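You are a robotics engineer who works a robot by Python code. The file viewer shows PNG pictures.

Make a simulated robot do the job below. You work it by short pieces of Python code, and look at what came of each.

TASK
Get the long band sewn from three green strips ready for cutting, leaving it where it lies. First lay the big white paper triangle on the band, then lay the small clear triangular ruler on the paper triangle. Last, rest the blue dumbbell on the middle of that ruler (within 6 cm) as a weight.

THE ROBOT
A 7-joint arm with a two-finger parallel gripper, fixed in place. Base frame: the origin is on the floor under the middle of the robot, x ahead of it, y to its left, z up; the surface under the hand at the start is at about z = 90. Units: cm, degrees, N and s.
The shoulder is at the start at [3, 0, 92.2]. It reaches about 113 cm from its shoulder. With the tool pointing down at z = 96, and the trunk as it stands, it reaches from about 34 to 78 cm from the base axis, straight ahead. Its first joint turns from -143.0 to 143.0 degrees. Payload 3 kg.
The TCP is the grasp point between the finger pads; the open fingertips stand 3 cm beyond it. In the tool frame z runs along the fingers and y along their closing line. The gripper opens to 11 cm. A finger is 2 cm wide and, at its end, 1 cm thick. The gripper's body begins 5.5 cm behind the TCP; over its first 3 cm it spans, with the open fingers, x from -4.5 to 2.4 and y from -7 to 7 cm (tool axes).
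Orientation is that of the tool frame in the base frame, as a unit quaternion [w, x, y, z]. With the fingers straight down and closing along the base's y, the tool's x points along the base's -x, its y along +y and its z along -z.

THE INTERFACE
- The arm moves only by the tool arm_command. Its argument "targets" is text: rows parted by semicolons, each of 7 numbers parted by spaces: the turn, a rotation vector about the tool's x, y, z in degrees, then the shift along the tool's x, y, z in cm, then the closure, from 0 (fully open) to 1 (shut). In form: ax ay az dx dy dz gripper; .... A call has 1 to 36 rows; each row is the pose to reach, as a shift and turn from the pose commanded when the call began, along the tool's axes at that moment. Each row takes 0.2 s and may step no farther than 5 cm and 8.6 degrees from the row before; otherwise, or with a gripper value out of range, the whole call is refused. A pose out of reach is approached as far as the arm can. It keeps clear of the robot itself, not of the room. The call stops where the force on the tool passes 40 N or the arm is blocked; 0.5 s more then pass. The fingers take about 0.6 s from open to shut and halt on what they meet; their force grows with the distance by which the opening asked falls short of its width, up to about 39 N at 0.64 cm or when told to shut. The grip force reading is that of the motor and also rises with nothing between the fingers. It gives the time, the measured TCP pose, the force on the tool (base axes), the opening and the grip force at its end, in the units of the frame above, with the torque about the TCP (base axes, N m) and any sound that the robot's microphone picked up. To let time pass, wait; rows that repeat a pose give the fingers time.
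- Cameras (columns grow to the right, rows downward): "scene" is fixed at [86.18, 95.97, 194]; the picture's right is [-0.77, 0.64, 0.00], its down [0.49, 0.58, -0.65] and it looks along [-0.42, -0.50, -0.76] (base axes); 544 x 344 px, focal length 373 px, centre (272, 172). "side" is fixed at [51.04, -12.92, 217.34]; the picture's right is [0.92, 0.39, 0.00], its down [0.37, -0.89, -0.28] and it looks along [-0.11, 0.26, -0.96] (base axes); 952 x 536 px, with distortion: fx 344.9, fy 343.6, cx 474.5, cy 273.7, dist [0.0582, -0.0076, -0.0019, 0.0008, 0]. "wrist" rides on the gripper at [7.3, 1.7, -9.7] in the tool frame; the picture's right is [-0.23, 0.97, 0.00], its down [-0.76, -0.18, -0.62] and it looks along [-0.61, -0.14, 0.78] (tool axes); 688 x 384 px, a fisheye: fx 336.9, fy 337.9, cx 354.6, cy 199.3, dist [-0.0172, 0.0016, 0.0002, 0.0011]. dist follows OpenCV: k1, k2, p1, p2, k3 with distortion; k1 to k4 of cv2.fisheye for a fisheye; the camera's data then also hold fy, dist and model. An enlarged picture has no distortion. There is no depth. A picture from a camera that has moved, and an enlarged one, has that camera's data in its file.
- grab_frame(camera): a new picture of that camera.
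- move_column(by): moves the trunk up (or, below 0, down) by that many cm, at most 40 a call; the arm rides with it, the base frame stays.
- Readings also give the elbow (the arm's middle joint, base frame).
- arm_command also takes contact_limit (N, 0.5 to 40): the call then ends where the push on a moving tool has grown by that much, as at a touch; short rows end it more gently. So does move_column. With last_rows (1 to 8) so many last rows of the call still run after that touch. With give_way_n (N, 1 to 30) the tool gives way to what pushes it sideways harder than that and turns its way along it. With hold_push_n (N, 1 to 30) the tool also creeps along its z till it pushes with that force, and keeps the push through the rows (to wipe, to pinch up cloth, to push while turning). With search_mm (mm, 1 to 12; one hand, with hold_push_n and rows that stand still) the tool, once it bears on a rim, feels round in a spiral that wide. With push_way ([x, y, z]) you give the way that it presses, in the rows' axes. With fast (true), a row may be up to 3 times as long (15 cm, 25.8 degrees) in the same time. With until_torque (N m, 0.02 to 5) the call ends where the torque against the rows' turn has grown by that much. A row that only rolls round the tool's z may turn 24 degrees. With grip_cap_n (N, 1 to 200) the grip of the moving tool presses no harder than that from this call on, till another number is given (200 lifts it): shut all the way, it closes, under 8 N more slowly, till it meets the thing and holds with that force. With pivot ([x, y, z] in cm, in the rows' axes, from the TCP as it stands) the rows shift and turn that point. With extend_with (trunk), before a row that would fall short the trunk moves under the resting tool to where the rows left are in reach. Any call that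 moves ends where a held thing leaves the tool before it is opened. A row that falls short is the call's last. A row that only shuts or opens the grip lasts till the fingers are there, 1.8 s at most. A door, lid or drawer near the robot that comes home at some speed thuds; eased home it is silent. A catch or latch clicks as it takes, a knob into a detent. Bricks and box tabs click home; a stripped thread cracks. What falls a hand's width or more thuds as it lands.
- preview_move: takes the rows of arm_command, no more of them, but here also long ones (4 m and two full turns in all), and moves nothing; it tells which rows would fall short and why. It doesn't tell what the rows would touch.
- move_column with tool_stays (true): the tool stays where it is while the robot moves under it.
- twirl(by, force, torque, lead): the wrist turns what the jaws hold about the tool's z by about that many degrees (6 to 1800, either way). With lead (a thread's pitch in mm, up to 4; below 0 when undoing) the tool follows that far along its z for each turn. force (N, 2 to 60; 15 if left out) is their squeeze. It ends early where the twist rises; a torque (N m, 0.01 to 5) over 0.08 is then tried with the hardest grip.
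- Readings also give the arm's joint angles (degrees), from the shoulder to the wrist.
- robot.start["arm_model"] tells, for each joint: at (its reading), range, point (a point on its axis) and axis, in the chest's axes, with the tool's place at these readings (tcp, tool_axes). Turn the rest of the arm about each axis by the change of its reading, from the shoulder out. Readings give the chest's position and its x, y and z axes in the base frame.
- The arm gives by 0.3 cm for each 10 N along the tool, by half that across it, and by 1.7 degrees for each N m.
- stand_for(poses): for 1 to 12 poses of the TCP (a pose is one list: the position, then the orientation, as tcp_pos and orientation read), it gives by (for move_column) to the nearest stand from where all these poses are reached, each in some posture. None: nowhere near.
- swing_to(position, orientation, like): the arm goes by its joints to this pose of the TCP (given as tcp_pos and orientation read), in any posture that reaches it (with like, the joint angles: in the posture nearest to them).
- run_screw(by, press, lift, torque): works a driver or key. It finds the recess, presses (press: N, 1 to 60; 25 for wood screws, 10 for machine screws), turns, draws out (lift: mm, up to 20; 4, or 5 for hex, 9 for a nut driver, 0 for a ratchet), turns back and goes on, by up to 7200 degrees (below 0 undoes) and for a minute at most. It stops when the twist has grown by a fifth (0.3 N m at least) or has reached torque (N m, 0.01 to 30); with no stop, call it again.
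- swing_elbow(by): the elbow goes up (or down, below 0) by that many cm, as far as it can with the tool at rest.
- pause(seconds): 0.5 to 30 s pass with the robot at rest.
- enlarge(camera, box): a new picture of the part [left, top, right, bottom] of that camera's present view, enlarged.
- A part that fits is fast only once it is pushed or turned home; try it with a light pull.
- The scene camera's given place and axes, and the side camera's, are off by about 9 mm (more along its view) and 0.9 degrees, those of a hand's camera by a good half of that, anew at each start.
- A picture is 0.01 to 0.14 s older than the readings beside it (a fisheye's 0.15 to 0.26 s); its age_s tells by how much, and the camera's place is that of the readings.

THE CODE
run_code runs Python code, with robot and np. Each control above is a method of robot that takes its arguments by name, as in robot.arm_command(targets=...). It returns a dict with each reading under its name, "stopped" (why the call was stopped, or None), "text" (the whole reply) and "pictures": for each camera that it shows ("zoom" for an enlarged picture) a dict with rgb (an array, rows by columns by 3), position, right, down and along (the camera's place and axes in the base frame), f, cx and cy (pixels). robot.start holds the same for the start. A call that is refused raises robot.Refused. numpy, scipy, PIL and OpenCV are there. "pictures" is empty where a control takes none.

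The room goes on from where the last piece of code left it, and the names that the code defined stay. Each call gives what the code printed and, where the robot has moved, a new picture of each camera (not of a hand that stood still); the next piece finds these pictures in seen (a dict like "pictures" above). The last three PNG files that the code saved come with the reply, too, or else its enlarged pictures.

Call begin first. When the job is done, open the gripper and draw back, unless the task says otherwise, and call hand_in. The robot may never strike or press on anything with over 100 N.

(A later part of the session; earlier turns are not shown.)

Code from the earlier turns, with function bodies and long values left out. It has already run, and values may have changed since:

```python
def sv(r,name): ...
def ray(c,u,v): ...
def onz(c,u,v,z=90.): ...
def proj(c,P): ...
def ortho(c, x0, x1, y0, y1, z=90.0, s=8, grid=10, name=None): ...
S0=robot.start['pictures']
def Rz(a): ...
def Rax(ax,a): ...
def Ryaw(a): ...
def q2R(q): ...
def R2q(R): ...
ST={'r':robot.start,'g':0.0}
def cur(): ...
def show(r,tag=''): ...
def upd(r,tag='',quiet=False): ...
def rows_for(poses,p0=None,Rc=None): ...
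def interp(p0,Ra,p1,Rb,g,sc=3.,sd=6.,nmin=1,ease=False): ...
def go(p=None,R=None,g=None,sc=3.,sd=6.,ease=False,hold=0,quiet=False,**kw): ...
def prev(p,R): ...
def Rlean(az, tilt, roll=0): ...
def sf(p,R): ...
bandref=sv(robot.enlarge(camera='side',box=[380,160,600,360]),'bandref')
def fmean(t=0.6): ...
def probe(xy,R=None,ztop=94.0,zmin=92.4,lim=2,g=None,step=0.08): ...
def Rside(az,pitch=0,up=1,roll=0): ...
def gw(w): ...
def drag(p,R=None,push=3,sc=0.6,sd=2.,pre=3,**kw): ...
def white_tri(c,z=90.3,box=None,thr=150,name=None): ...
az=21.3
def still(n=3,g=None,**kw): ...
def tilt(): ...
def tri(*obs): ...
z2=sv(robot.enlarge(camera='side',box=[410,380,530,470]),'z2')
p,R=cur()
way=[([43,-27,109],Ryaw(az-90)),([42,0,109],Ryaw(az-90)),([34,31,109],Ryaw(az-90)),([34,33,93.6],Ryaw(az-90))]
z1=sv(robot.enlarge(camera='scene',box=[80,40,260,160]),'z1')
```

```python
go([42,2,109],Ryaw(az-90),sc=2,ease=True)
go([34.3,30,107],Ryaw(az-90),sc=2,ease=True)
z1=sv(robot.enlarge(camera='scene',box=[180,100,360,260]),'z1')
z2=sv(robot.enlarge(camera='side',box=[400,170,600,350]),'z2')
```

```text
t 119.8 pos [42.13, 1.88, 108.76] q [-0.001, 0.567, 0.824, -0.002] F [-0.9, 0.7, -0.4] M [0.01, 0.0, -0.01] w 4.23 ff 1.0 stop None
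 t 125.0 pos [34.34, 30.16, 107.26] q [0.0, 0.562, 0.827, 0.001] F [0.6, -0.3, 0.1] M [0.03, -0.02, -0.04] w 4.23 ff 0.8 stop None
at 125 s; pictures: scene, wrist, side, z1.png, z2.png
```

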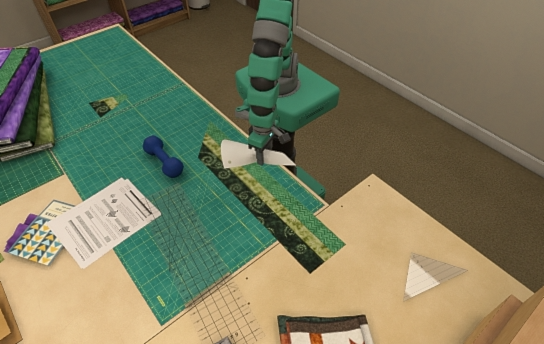

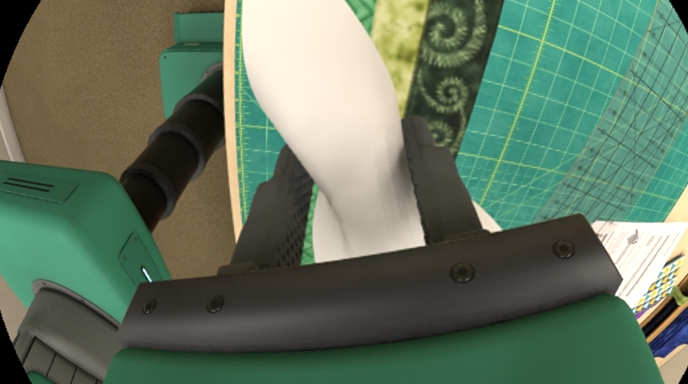

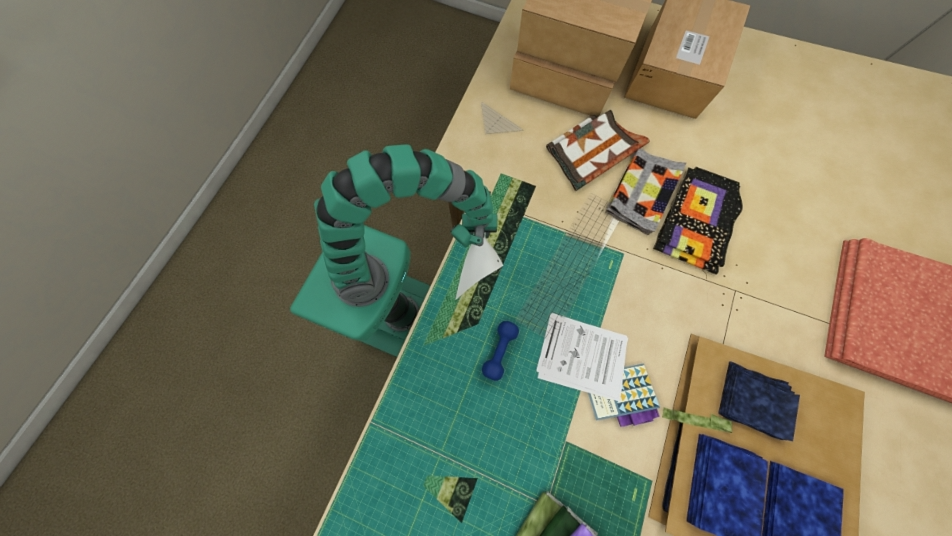

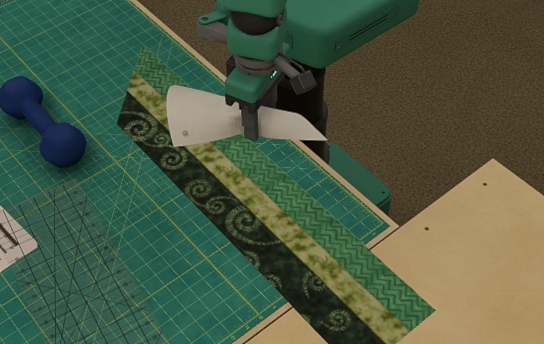

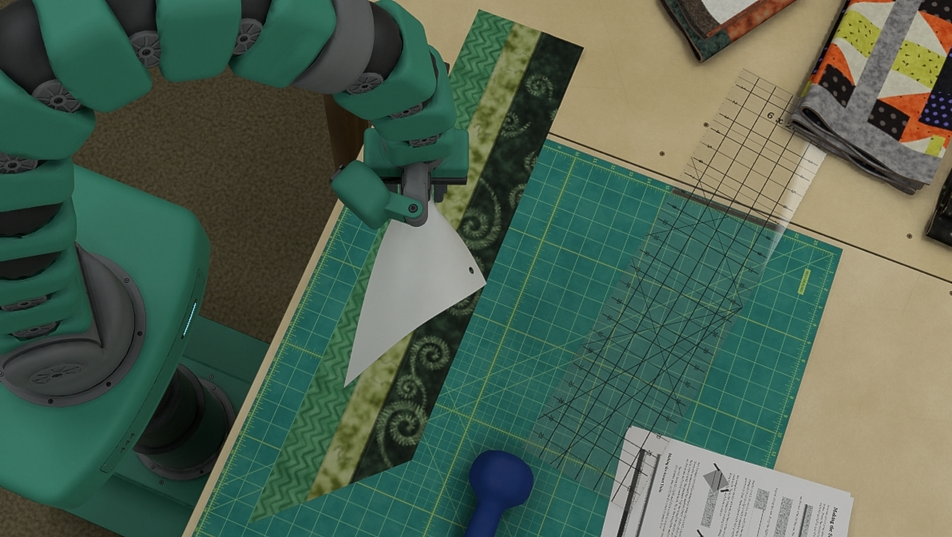

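```python
go([34.3,30,102.5],Ryaw(az-90),sc=1,quiet=True)
go([34.3,33.5,96],Ryaw(az-90),sc=0.5)
z1=sv(robot.enlarge(camera='scene',box=[190,120,350,250]),'z1')
z2=sv(robot.enlarge(camera='side',box=[420,200,560,320]),'z2')
```

```text
t 130.0 pos [34.2, 33.53, 96.13] q [-0.001, 0.566, 0.825, 0.001] F [0.1, -0.6, 0.2] M [-0.02, -0.04, -0.02] w 4.23 ff 0.8 stop None
at 130 s; pictures: scene, wrist, side, z1.png, z2.png
```

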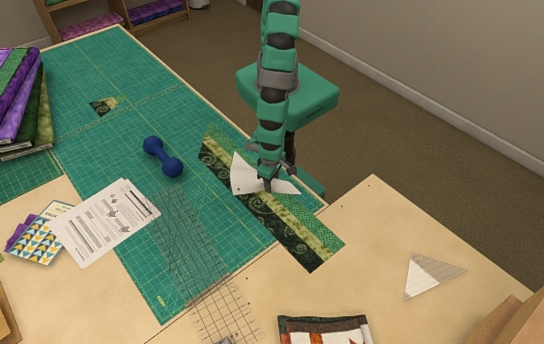

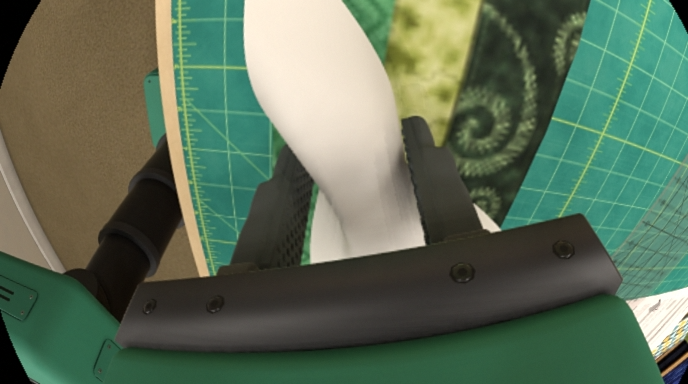

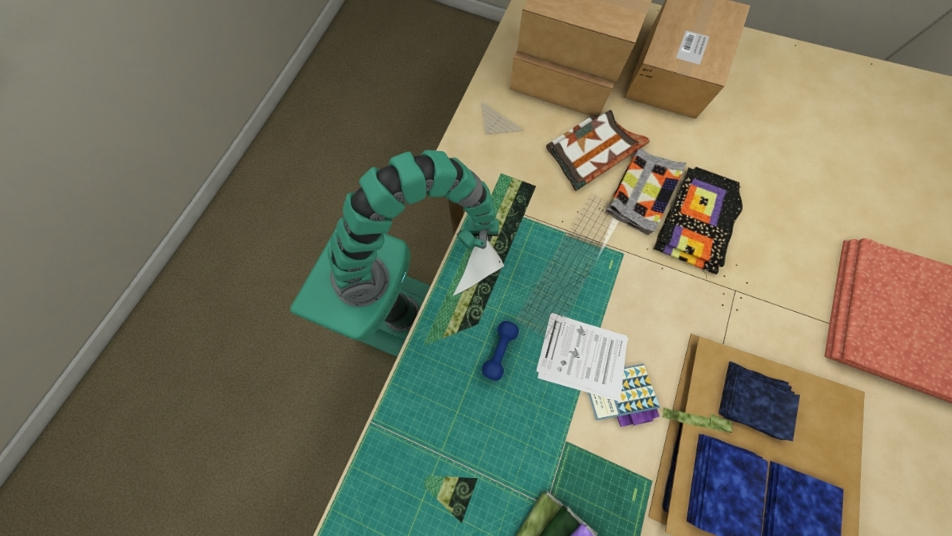

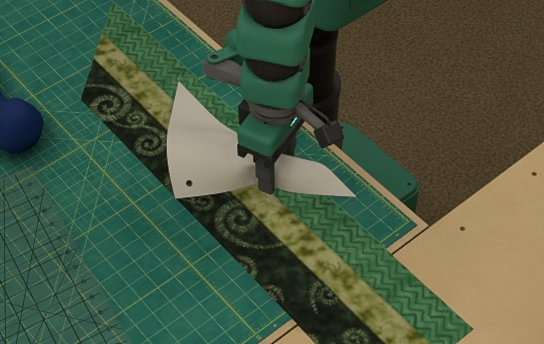

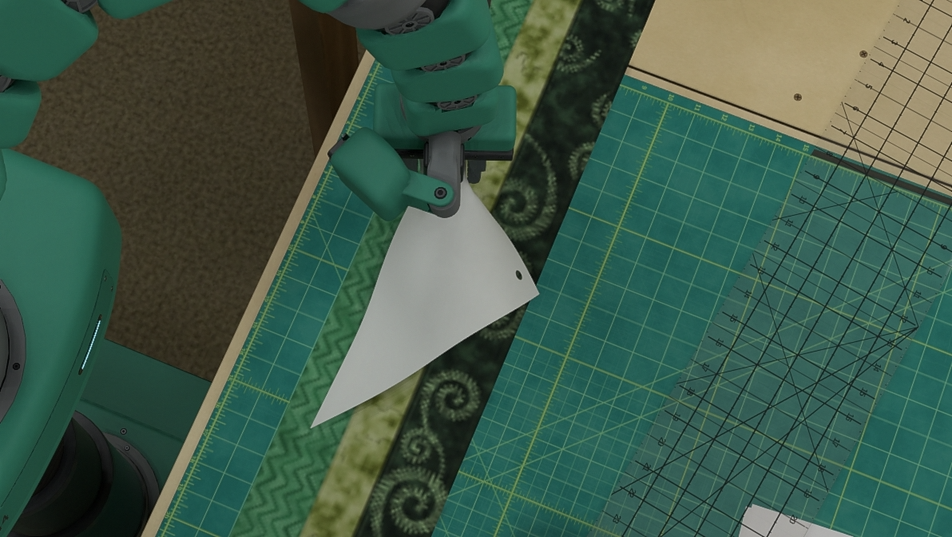

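```python
go([34.3,33.7,94.8],Ryaw(az-90),sc=0.3)
for wd in (5,5.8): still(2,g=gw(wd))
go([34.3,33.8,94.0],Ryaw(az-90),sc=0.15,contact_limit=2.5)
for wd in (6.6,7.4,8.2): still(2,g=gw(wd))
z1=sv(robot.enlarge(camera='scene',box=[190,120,350,250]),'z1')
z2=sv(robot.enlarge(camera='side',box=[420,200,560,320]),'z2')
```

```text
t 131.3 pos [34.23, 33.61, 94.6] q [0.001, 0.564, 0.826, -0.002] F [0.2, 0.0, 0.3] M [0.0, 0.02, -0.01] w 4.23 ff 1.0 stop None
 t 136.7 pos [34.26, 33.62, 94.65] q [0.001, 0.564, 0.826, -0.002] F [-0.2, -0.3, -0.3] M [0.0, -0.03, 0.02] w 5.07 ff 0.6 stop None
 t 138.9 pos [34.26, 33.64, 94.67] q [0.0, 0.564, 0.826, -0.003] F [0.3, -0.5, -0.4] M [0.02, 0.02, -0.02] w 5.78 ff 0.4 stop None
 t 140.3 pos [34.16, 33.84, 94.18] q [0.001, 0.563, 0.826, 0.002] F [0.4, -0.6, -0.3] M [-0.03, -0.02, 0.01] w 5.78 ff 0.5 stop None
 t 141.1 pos [34.2, 33.83, 94.23] q [0.001, 0.563, 0.826, 0.002] F [0.3, -0.3, -0.1] M [0.0, 0.0, 0.01] w 6.6 ff 0.5 stop None
 t 141.9 pos [34.37, 33.87, 94.15] q [0.001, 0.563, 0.826, 0.001] F [0.2, -0.1, 1.4] M [0.02, 0.0, -0.02] w 7.39 ff 0.6 stop None
 t 142.8 pos [34.33, 33.88, 94.14] q [0.001, 0.563, 0.826, 0.001] F [-0.3, -0.3, -0.2] M [0.0, 0.01, -0.03] w 8.19 ff 0.5 stop None
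at 143 s; pictures: scene, wrist, side, z1.png, z2.png
```

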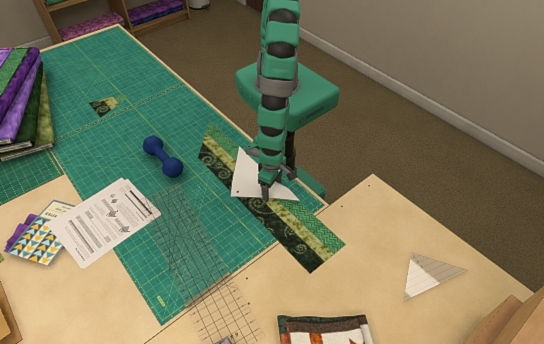

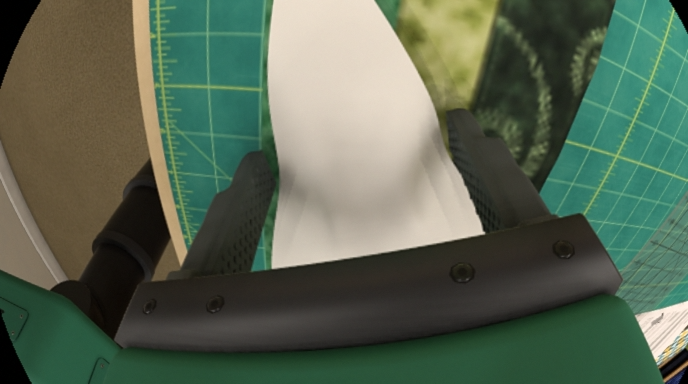

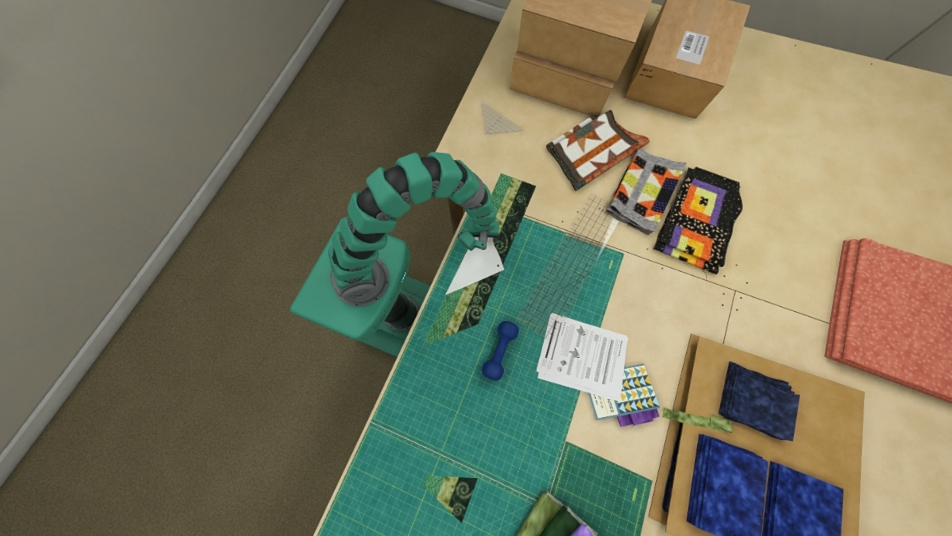

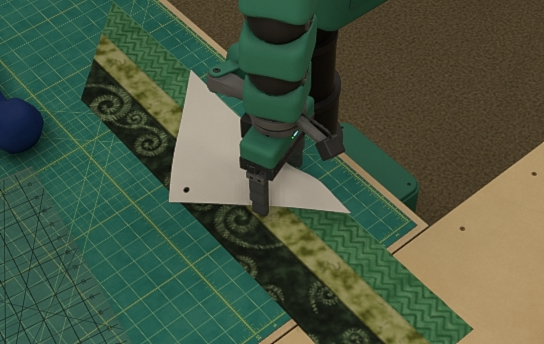

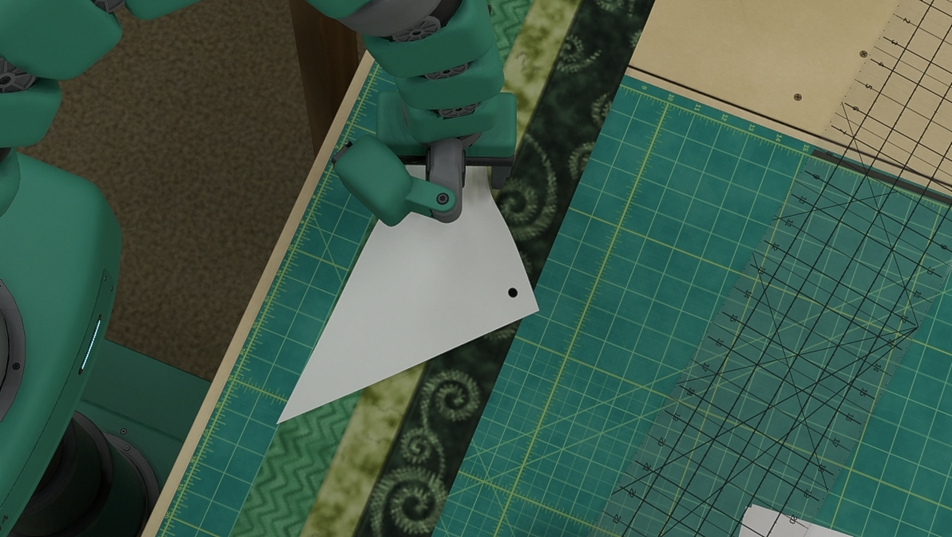

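```python
go([34.25,33.9,94.05],Ryaw(az-90+2),sc=0.2,sd=0.5)
for wd in (8.9,9.6,10.3,11): still(2,g=gw(wd))
p,R=cur()
go(p+[0,0,3],R,sc=0.5)
go([36,40,116],Ryaw(-90),ease=True)
w=robot.grab_frame(camera='wrist')['pictures']['wrist']
ortho(w,22,55,-5,50,z=90.5,s=15,grid=5,name='o1')
z1=sv(robot.enlarge(camera='scene',box=[190,120,350,250]),'z1')
```

```text
t 144.1 pos [34.15, 34.01, 93.91] q [-0.001, 0.551, 0.834, 0.0] F [-0.5, -0.3, 0.0] M [0.01, -0.02, -0.02] w 8.19 ff 0.1 stop None
 t 144.8 pos [34.19, 34.0, 93.96] q [-0.001, 0.551, 0.834, 0.0] F [0.7, -0.2, 0.2] M [-0.03, -0.01, 0.01] w 8.89 ff 0.1 stop None
 t 145.6 pos [34.16, 33.83, 94.04] q [-0.001, 0.551, 0.834, 0.0] F [0.1, -0.5, -0.1] M [-0.06, 0.02, 0.0] w 9.62 ff 0.0 stop None
 t 146.4 pos [34.2, 33.84, 94.08] q [-0.001, 0.551, 0.834, -0.001] F [0.0, -0.2, -0.2] M [0.03, 0.01, 0.01] w 10.29 ff 0.1 stop None
 t 147.2 pos [34.16, 33.93, 94.12] q [-0.001, 0.551, 0.834, -0.001] F [-0.2, -0.3, 0.2] M [0.01, 0.02, -0.01] w 11.03 ff 0.2 stop None
 t 148.8 pos [34.18, 33.89, 97.07] q [-0.001, 0.551, 0.834, -0.001] F [-1.4, -0.5, -0.2] M [0.0, 0.01, -0.01] w 11.03 ff 0.0 stop None
 t 151.8 pos [35.93, 39.98, 115.94] q [0.003, 0.705, 0.709, 0.001] F [-0.6, -0.6, 0.2] M [0.0, -0.01, 0.0] w 11.03 ff 0.0 stop None
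at 152 s; pictures: scene, wrist, side, o1.png, z1.png
```

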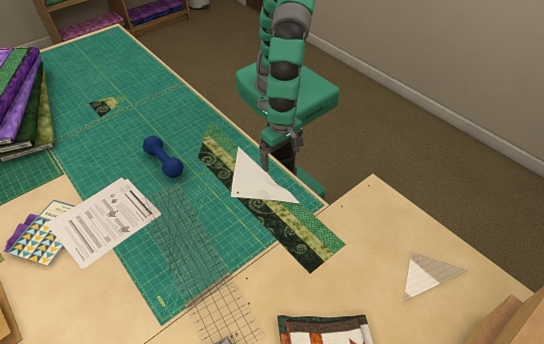

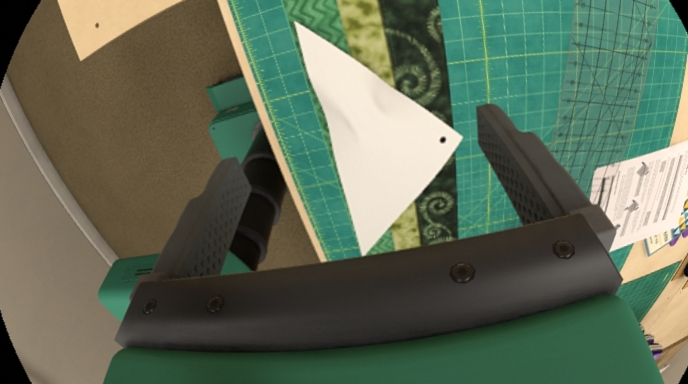

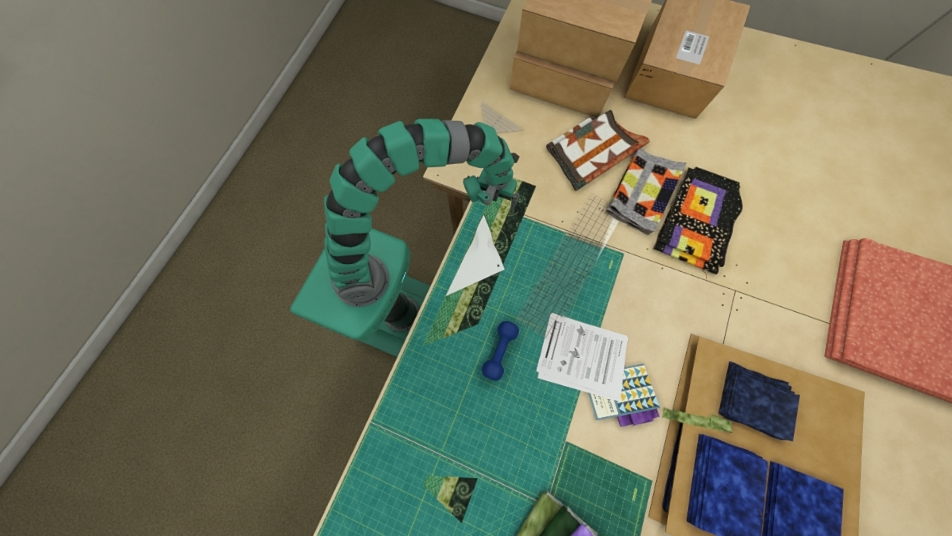

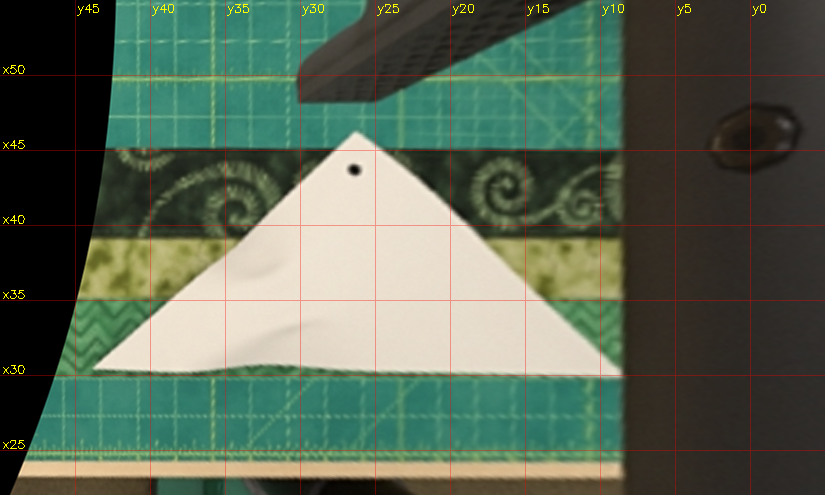

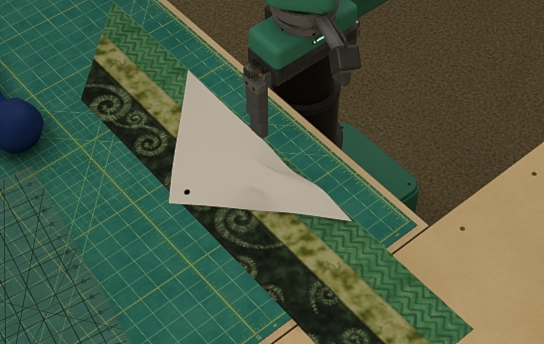

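```python
robot.pause(seconds=3)
z1=sv(robot.enlarge(camera='scene',box=[225,140,315,215]),'z1')
z2=sv(robot.enlarge(camera='wrist',box=[280,10,480,210]),'z2')
z3=sv(robot.enlarge(camera='side',box=[430,205,530,305]),'z3')
```

```text
at 155 s; pictures: scene, wrist, side, z1.png, z2.png, z3.png
```

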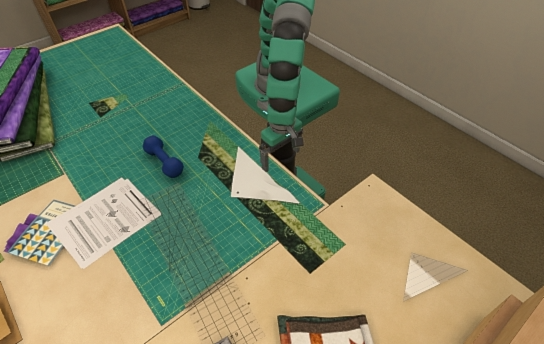

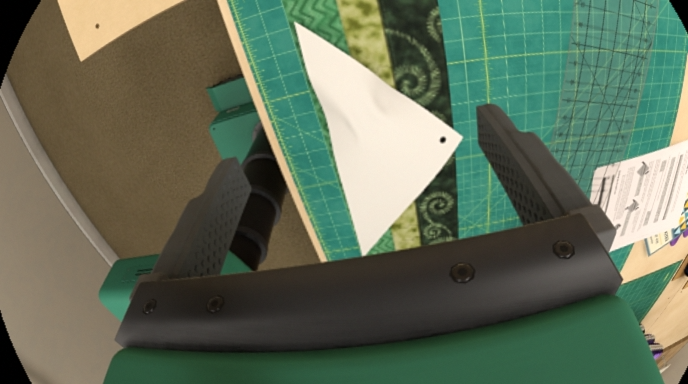

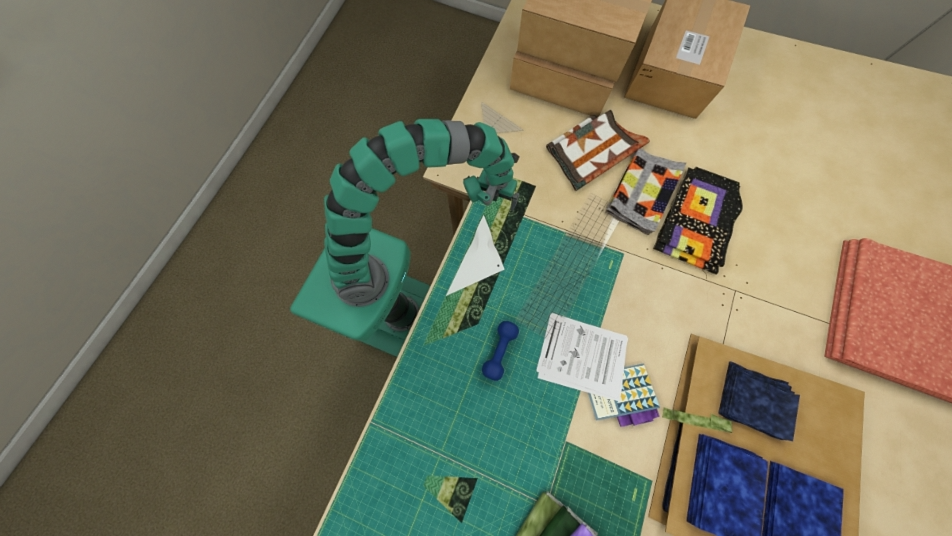

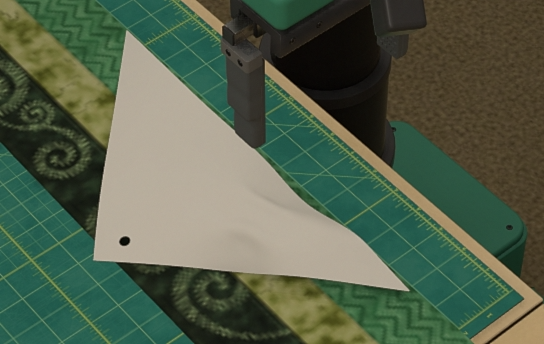

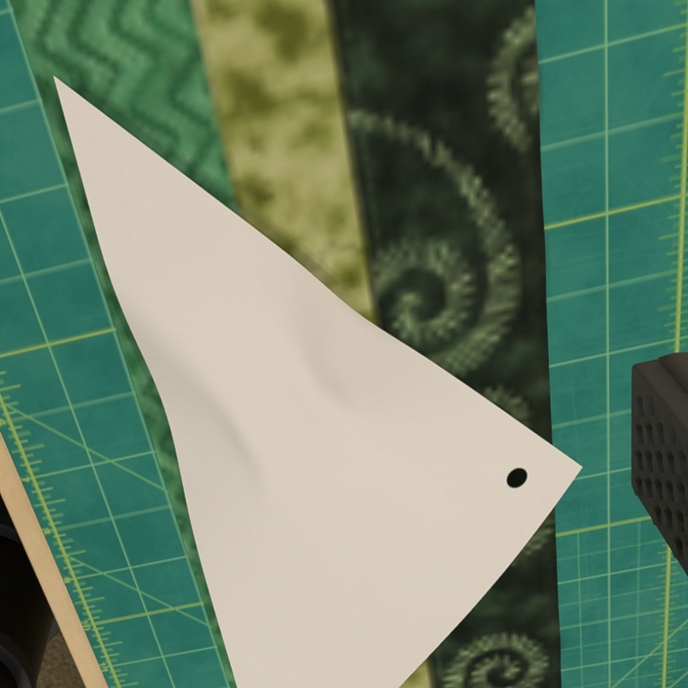

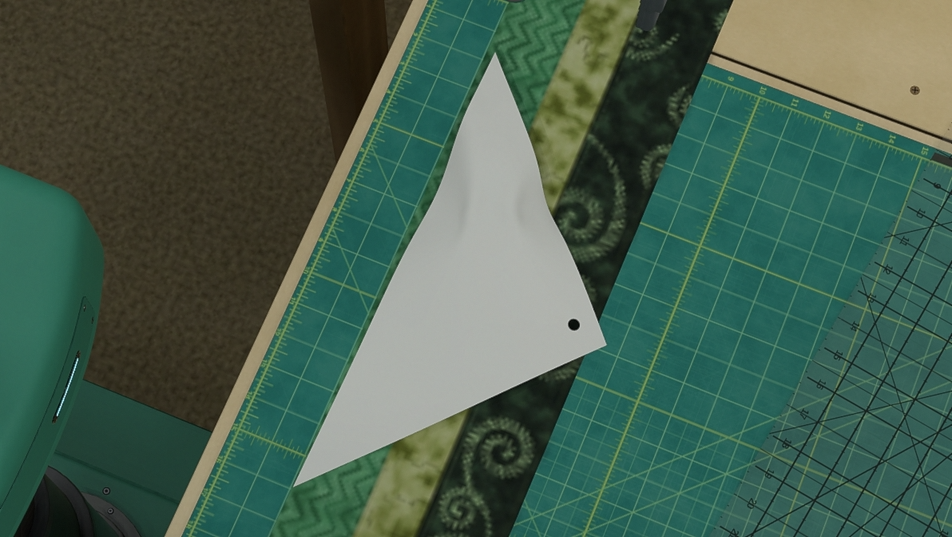

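```python
go([34.3,34.5,98],Ryaw(-70),g=1,ease=True,hold=4)
probe([34.3,34.5],Ryaw(-70),ztop=95.2,zmin=93.0,lim=2,step=0.1)
z1=sv(robot.enlarge(camera='scene',box=[225,140,315,215]),'z1')
p,R=cur()
go(p+[0,0,3],R,sc=0.5)
go([36,40,116],Ryaw(-90),g=0,ease=True)
z2=sv(robot.enlarge(camera='scene',box=[225,140,315,215]),'z2')
z3=sv(robot.enlarge(camera='side',box=[430,205,530,305]),'z3')
```

```text
t 159.4 pos [34.28, 34.44, 97.81] q [-0.003, 0.575, 0.818, 0.002] F [-0.7, -0.3, 0.1] M [0.03, -0.02, 0.03] w 4.39 ff 0.0 stop None
probe [34.3, 34.5] pos [34.26, 34.58, 93.5] f0 [0.1 0.6 0.6] f1 [ 1.6 -0.4  1.2] M [0.0, -0.01, 0.01] stopped True
 t 170.2 pos [34.33, 34.52, 96.41] q [0.0, 0.571, 0.821, 0.0] F [-0.3, -0.4, 0.9] M [0.02, -0.04, -0.03] w 0.01 ff 0.9 stop None
 t 173.1 pos [36.17, 39.83, 115.89] q [0.001, 0.708, 0.706, -0.001] F [-0.7, -0.1, -0.1] M [0.01, 0.01, 0.02] w 11.01 ff 0.2 stop None
at 173 s; pictures: scene, wrist, side, z1.png, z2.png, z3.png
```

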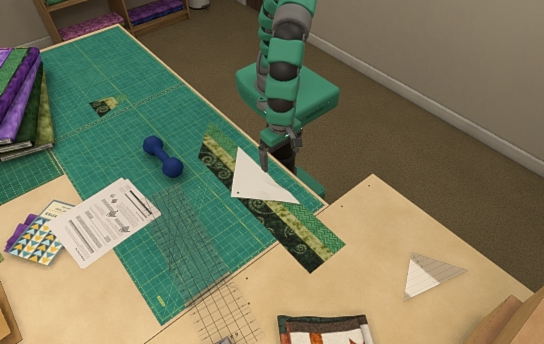

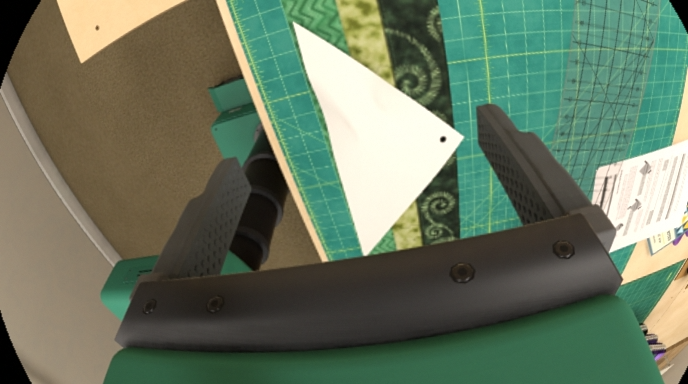

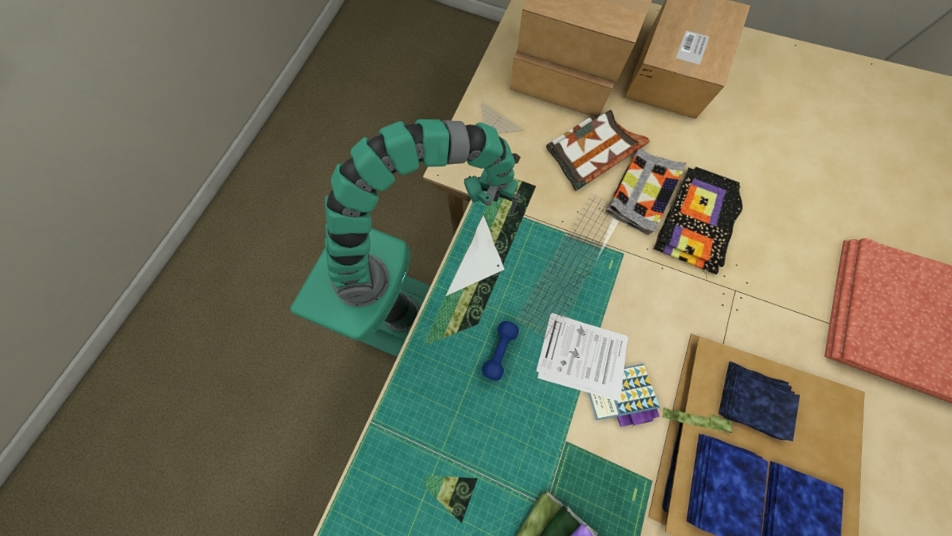

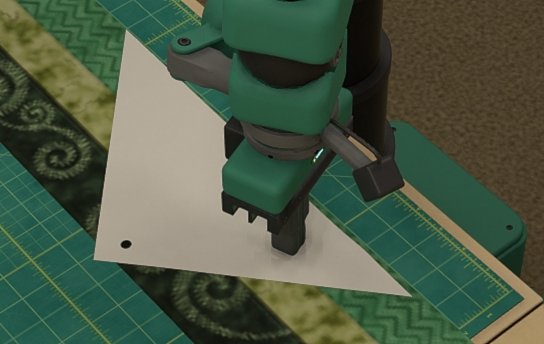

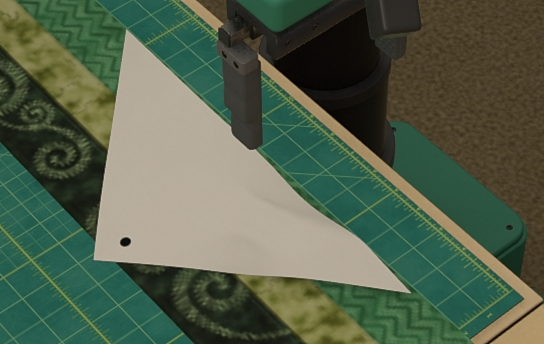

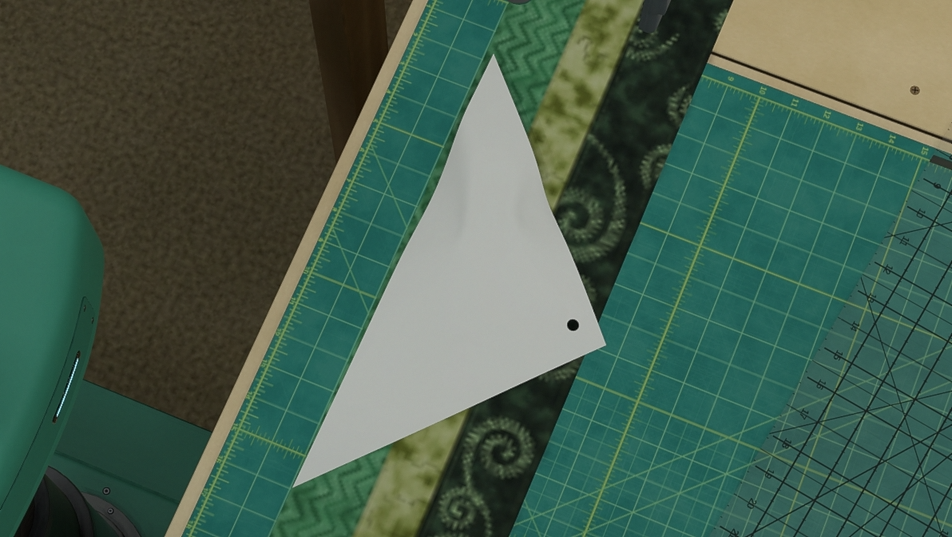

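```python
PAPER=white_tri(robot.grab_frame(camera='wrist')['pictures']['wrist'],z=90.5,box=(26,50,5,48),thr=185); print(PAPER.round(2))
way=[([32,48,114],Ryaw(0)),([17,74,106],Rlean(78,22))]
print(robot.preview_move(targets=rows_for([(a,b,0) for a,b in way]))['text'])
for a,b in way: go(a,b,sc=3.5,sd=7,ease=True)
w=robot.grab_frame(camera='wrist')['pictures']['wrist']
ortho(w,0,40,68,108,z=90.3,s=20,grid=5,name='o1')
```

```text
[[46.44 26.22]
 [30.23 44.1 ]
 [29.97  8.46]]
every row is in reach
 t 177.8 pos [32.04, 48.28, 114.1] q [-0.001, 0.001, 1.0, 0.003] F [0.4, -0.1, -0.4] M [-0.02, 0.04, 0.01] w 11.01 ff 0.0 stop None
 t 182.2 pos [16.7, 73.82, 105.84] q [0.145, -0.62, 0.762, 0.119] F [0.4, -0.9, 0.3] M [-0.02, 0.0, -0.01] w 11.01 ff 0.0 stop None
at 182 s; pictures: scene, wrist, side, o1.png
```

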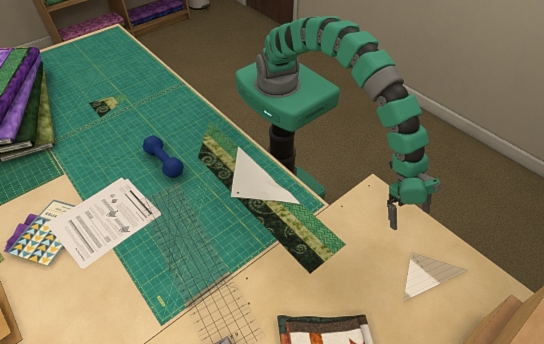

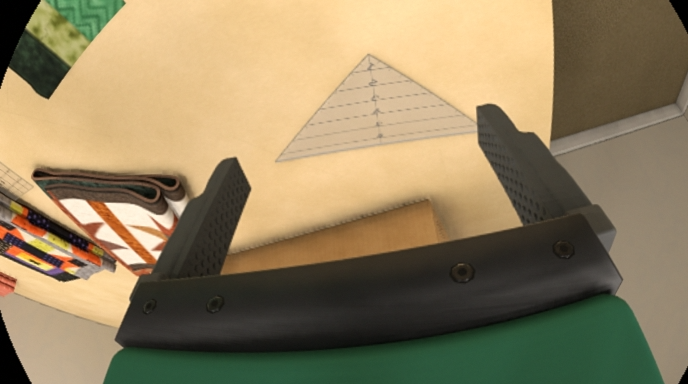

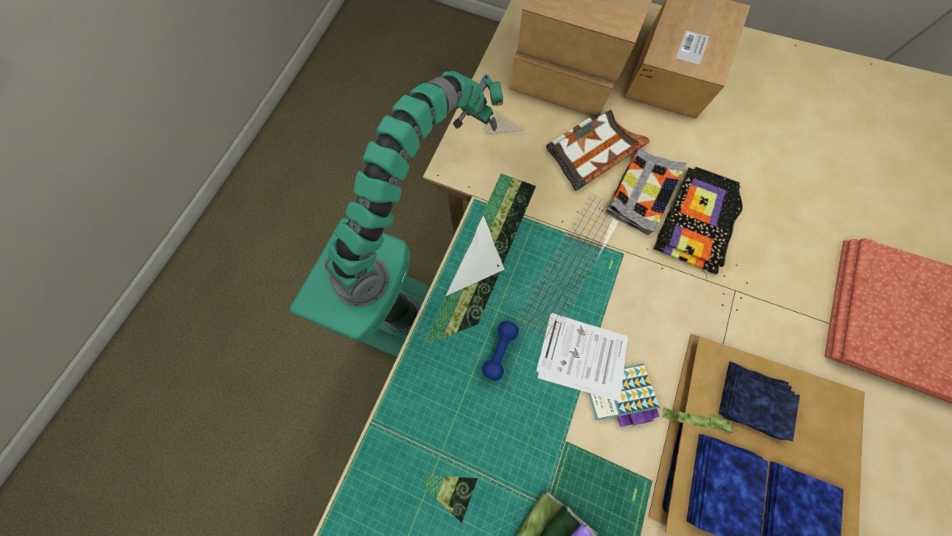

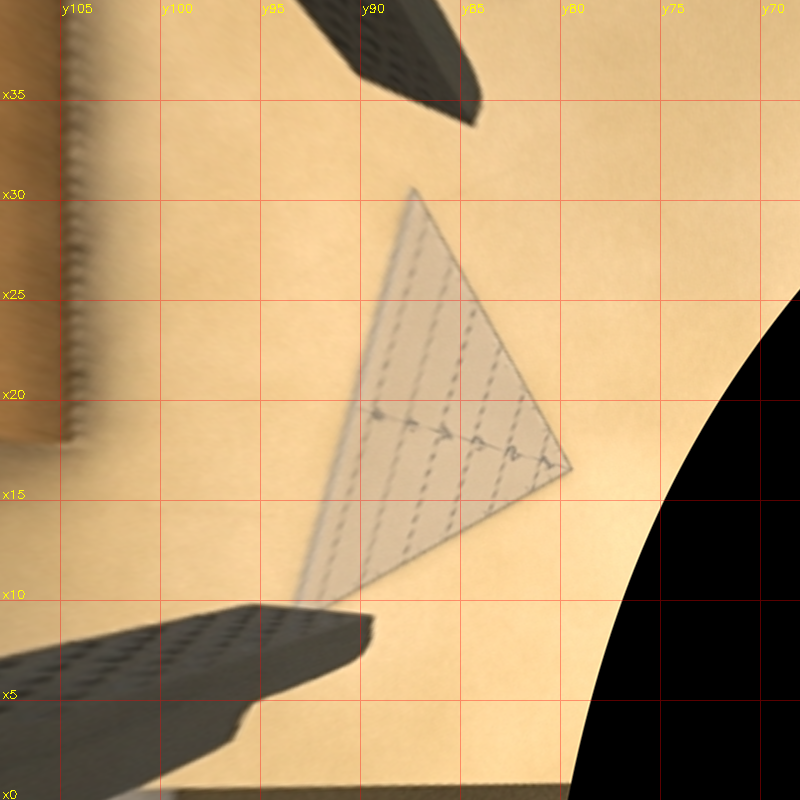

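```python
RL=Rlean(76,25)
def tcp_for(tip,R,xo=0.8): return np.array(tip,float)-3*R[:,2]-xo*R[:,0]
t_hi=tcp_for([17.5,83.4,92.0],RL); t_lo=tcp_for([17.5,83.4,89.7],RL); t_end=tcp_for([13.5,64.5,90.3],RL)
print(t_hi,t_lo)
print(robot.preview_move(targets=rows_for([(t_hi,RL,0),(t_lo,RL,0),(t_end,RL,0)]))['text'])
go(t_hi,RL,g=gw(1.5),ease=True,hold=3,grip_cap_n=15)
print(fmean())
r=go(t_lo,RL,sc=0.1,contact_limit=2)
print(fmean()); p,R=cur(); print('tip',p+3*R[:,2]+0.8*R[:,0])
```

```text
[17.36868273 82.87331518 95.05701797] [17.36868273 82.87331518 92.75701797]
every row is in reach
 t 185.1 pos [17.61, 82.81, 95.11] q [0.171, -0.601, 0.769, 0.133] F [0.4, 0.3, 0.5] M [0.01, 0.02, 0.05] w 5.82 ff 0.0 stop None
[-0.6  0.3  0.6]
 t 190.9 pos [17.3, 83.03, 93.16] q [0.171, -0.601, 0.769, 0.134] F [-0.6, 0.6, 1.1] M [0.01, 0.06, -0.03] w 1.52 ff 0.6 stop stopped in row 23: the force on the tool changed by as much as was asked; the commanded pose now lies on the row's line, as far along as the tool got
STOPPED clock: 190.9
tcp_pos: [17.3, 83.03, 93.16]
orientation: [0.171, -0.601, 0.769, 0.134]
ft_force: [-0.6, 0.6, 1.1]
moment: [0.01, 0.06, -0.03]
grip_width: 1.52
finger_force: 0.6
joint angles: [-68.7, 28.1, -8.5, 4.7, -3.3, 17.4, 11.5]
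elbow: [12.52, 50.77, 122.99]
joints allow a turn about the tool's z of: [170.0, -180.0]
trunk travel left (down, up): [-41.3, 7.7]
chest position: [-0.0, 0.03, 111.87]
chest axes: [[1.0, 0.0, -0.0002], [0.0, 1.0, 0.0], [0.0002, 0.0, 1.0]]
stopped in row 23: the force on the tool changed by as much as was asked; the commanded pose now lies on the row's line, as far along as the tool got
[ 0.3 -0.4  2. ]
tip [17.6107215  83.45222227 90.14391568]
at 191 s; pictures: scene, wrist, side
```

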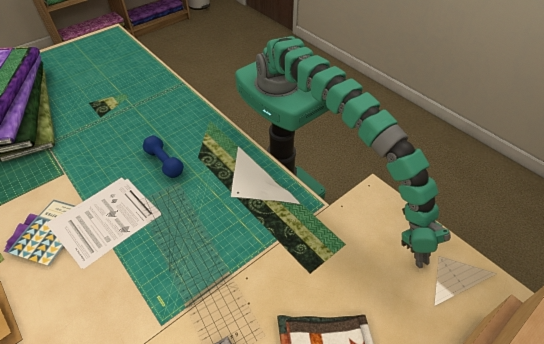

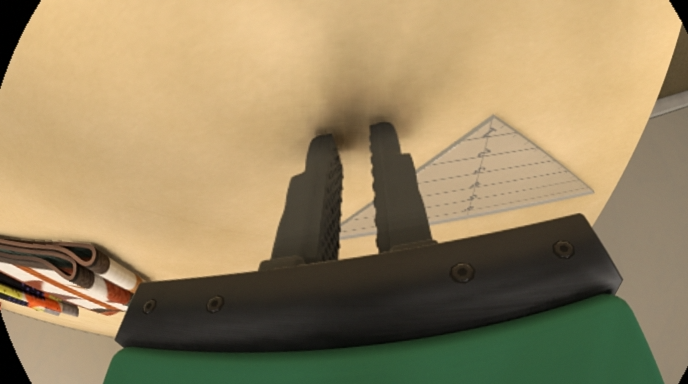

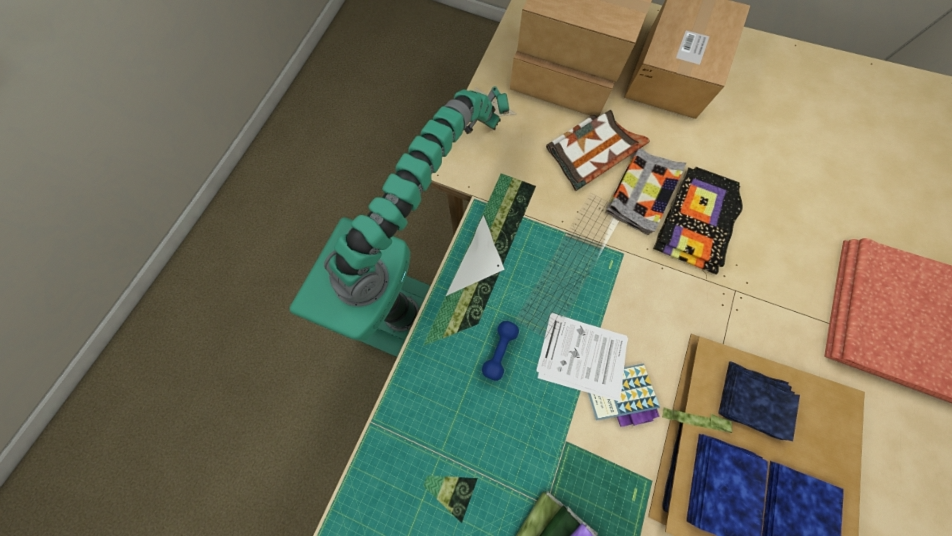

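```python
wlow=dict(seen['wrist'])
print('ruler low view',[onz(wlow,*p,90.3).round(1) for p in [(494,116),(594,192)]])
p,R=cur()
go(p+[0,0,3],RL,sc=0.5)
go(p+[0,-4,10],RL,sc=1.5,ease=True)
w=robot.grab_frame(camera='wrist')['pictures']['wrist']
ortho(w,-5,35,72,112,z=90.3,s=20,grid=5,name='o1')
z1=sv(robot.enlarge(camera='scene',box=[400,225,530,325]),'z1')
```

```text
ruler low view [array([11.3, 85.1, 90.3]), array([ 3.5, 99.1, 90.3])]
 t 193.2 pos [17.32, 82.82, 96.19] q [0.171, -0.601, 0.769, 0.134] F [-0.2, 0.8, 0.7] M [0.01, -0.02, -0.04] w 1.51 ff 0.1 stop None
 t 195.9 pos [17.45, 79.07, 103.06] q [0.171, -0.601, 0.769, 0.134] F [-0.1, 0.8, -0.7] M [-0.02, -0.01, -0.03] w 1.51 ff 0.1 stop None
at 196 s; pictures: scene, wrist, side, o1.png, z1.png
```

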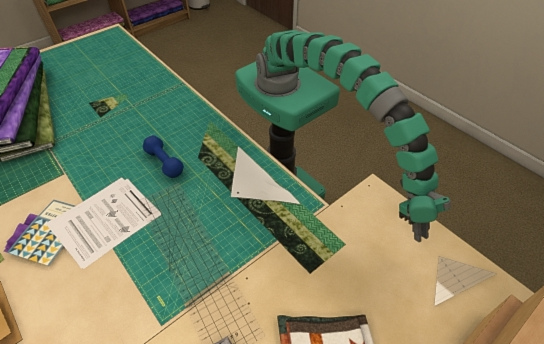

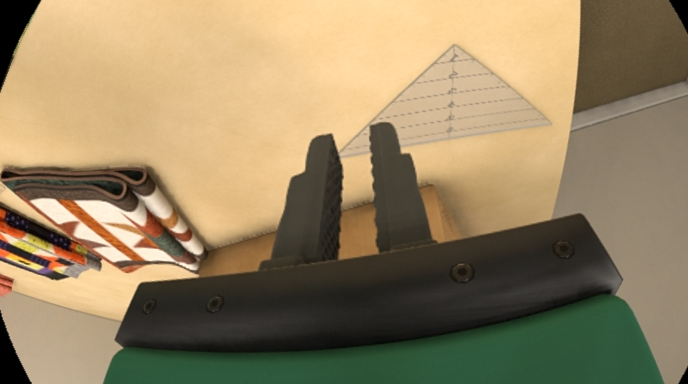

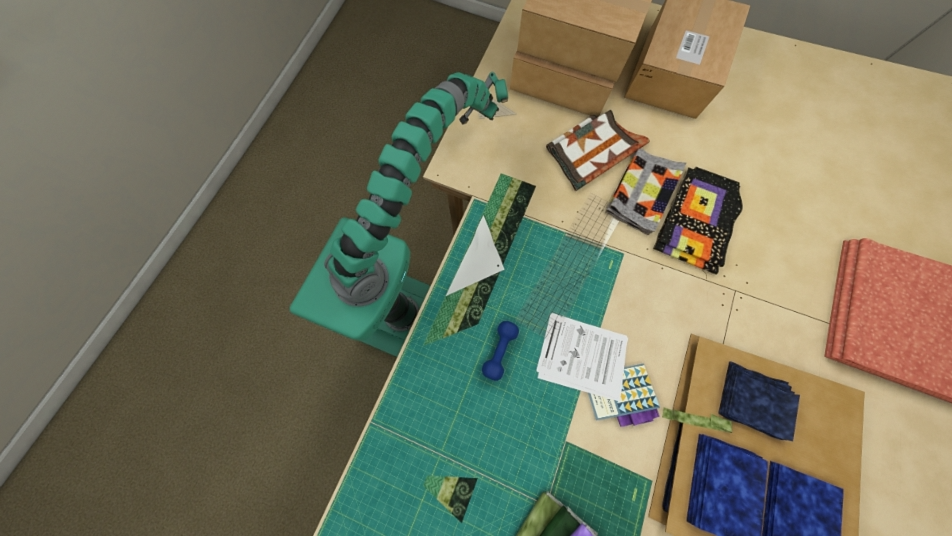

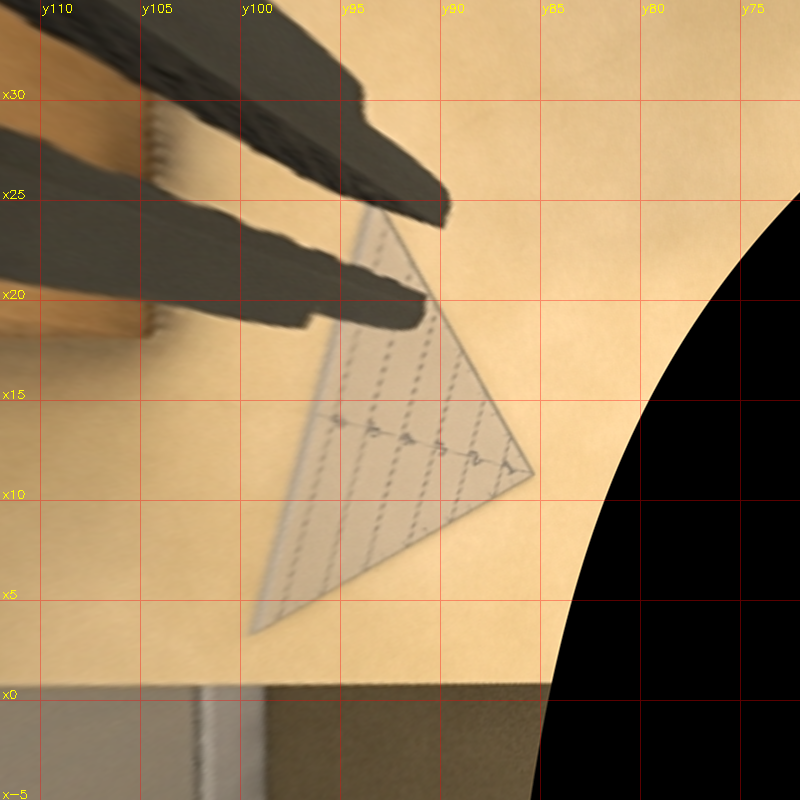

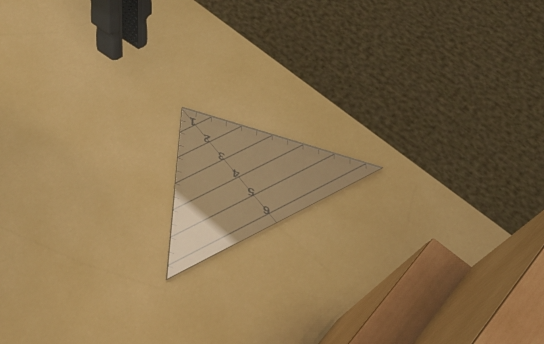

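```python
RL=Rlean(80,36)
tipxy=[12.3,88.8]
t_hi=tcp_for(tipxy+[94.5],RL); t_lo=tcp_for(tipxy+[89.8],RL); t_end=tcp_for([14,68,90.3],RL)
print(robot.preview_move(targets=rows_for([(t_hi,RL,0),(t_lo,RL,0),(t_end,RL,0)]))['text'])
r=go(t_hi,RL,sc=1,sd=2,ease=True,hold=2)
print(r['text'])
w=robot.grab_frame(camera='wrist')['pictures']['wrist']
ortho(w,-5,35,72,112,z=90.3,s=20,grid=5,name='o1')
```

```text
every row is in reach
 t 200.3 pos [12.06, 87.64, 97.44] q [0.236, -0.61, 0.731, 0.194] F [-0.3, 0.4, 0.8] M [-0.02, -0.01, 0.0] w 1.51 ff 0.1 stop None
clock: 200.3
tcp_pos: [12.06, 87.64, 97.44]
orientation: [0.236, -0.61, 0.731, 0.194]
ft_force: [-0.3, 0.4, 0.8]
mean force: [-0.04, -0.19, -0.07]
moment: [-0.02, -0.01, 0.0]
grip_width: 1.51
finger_force: 0.1
joint angles: [-69.4, 28.1, -10.9, 3.9, -7.2, 15.0, 15.7]
elbow: [9.5, 51.19, 123.21]
joints allow a turn about the tool's z of: [170.0, -190.0]
trunk travel left (down, up): [-41.3, 7.7]
chest position: [-0.0, 0.03, 111.87]
chest axes: [[1.0, 0.0, -0.0002], [0.0, 1.0, -0.0001], [0.0002, 0.0001, 1.0]]
at 200 s; pictures: scene, wrist, side, o1.png
```

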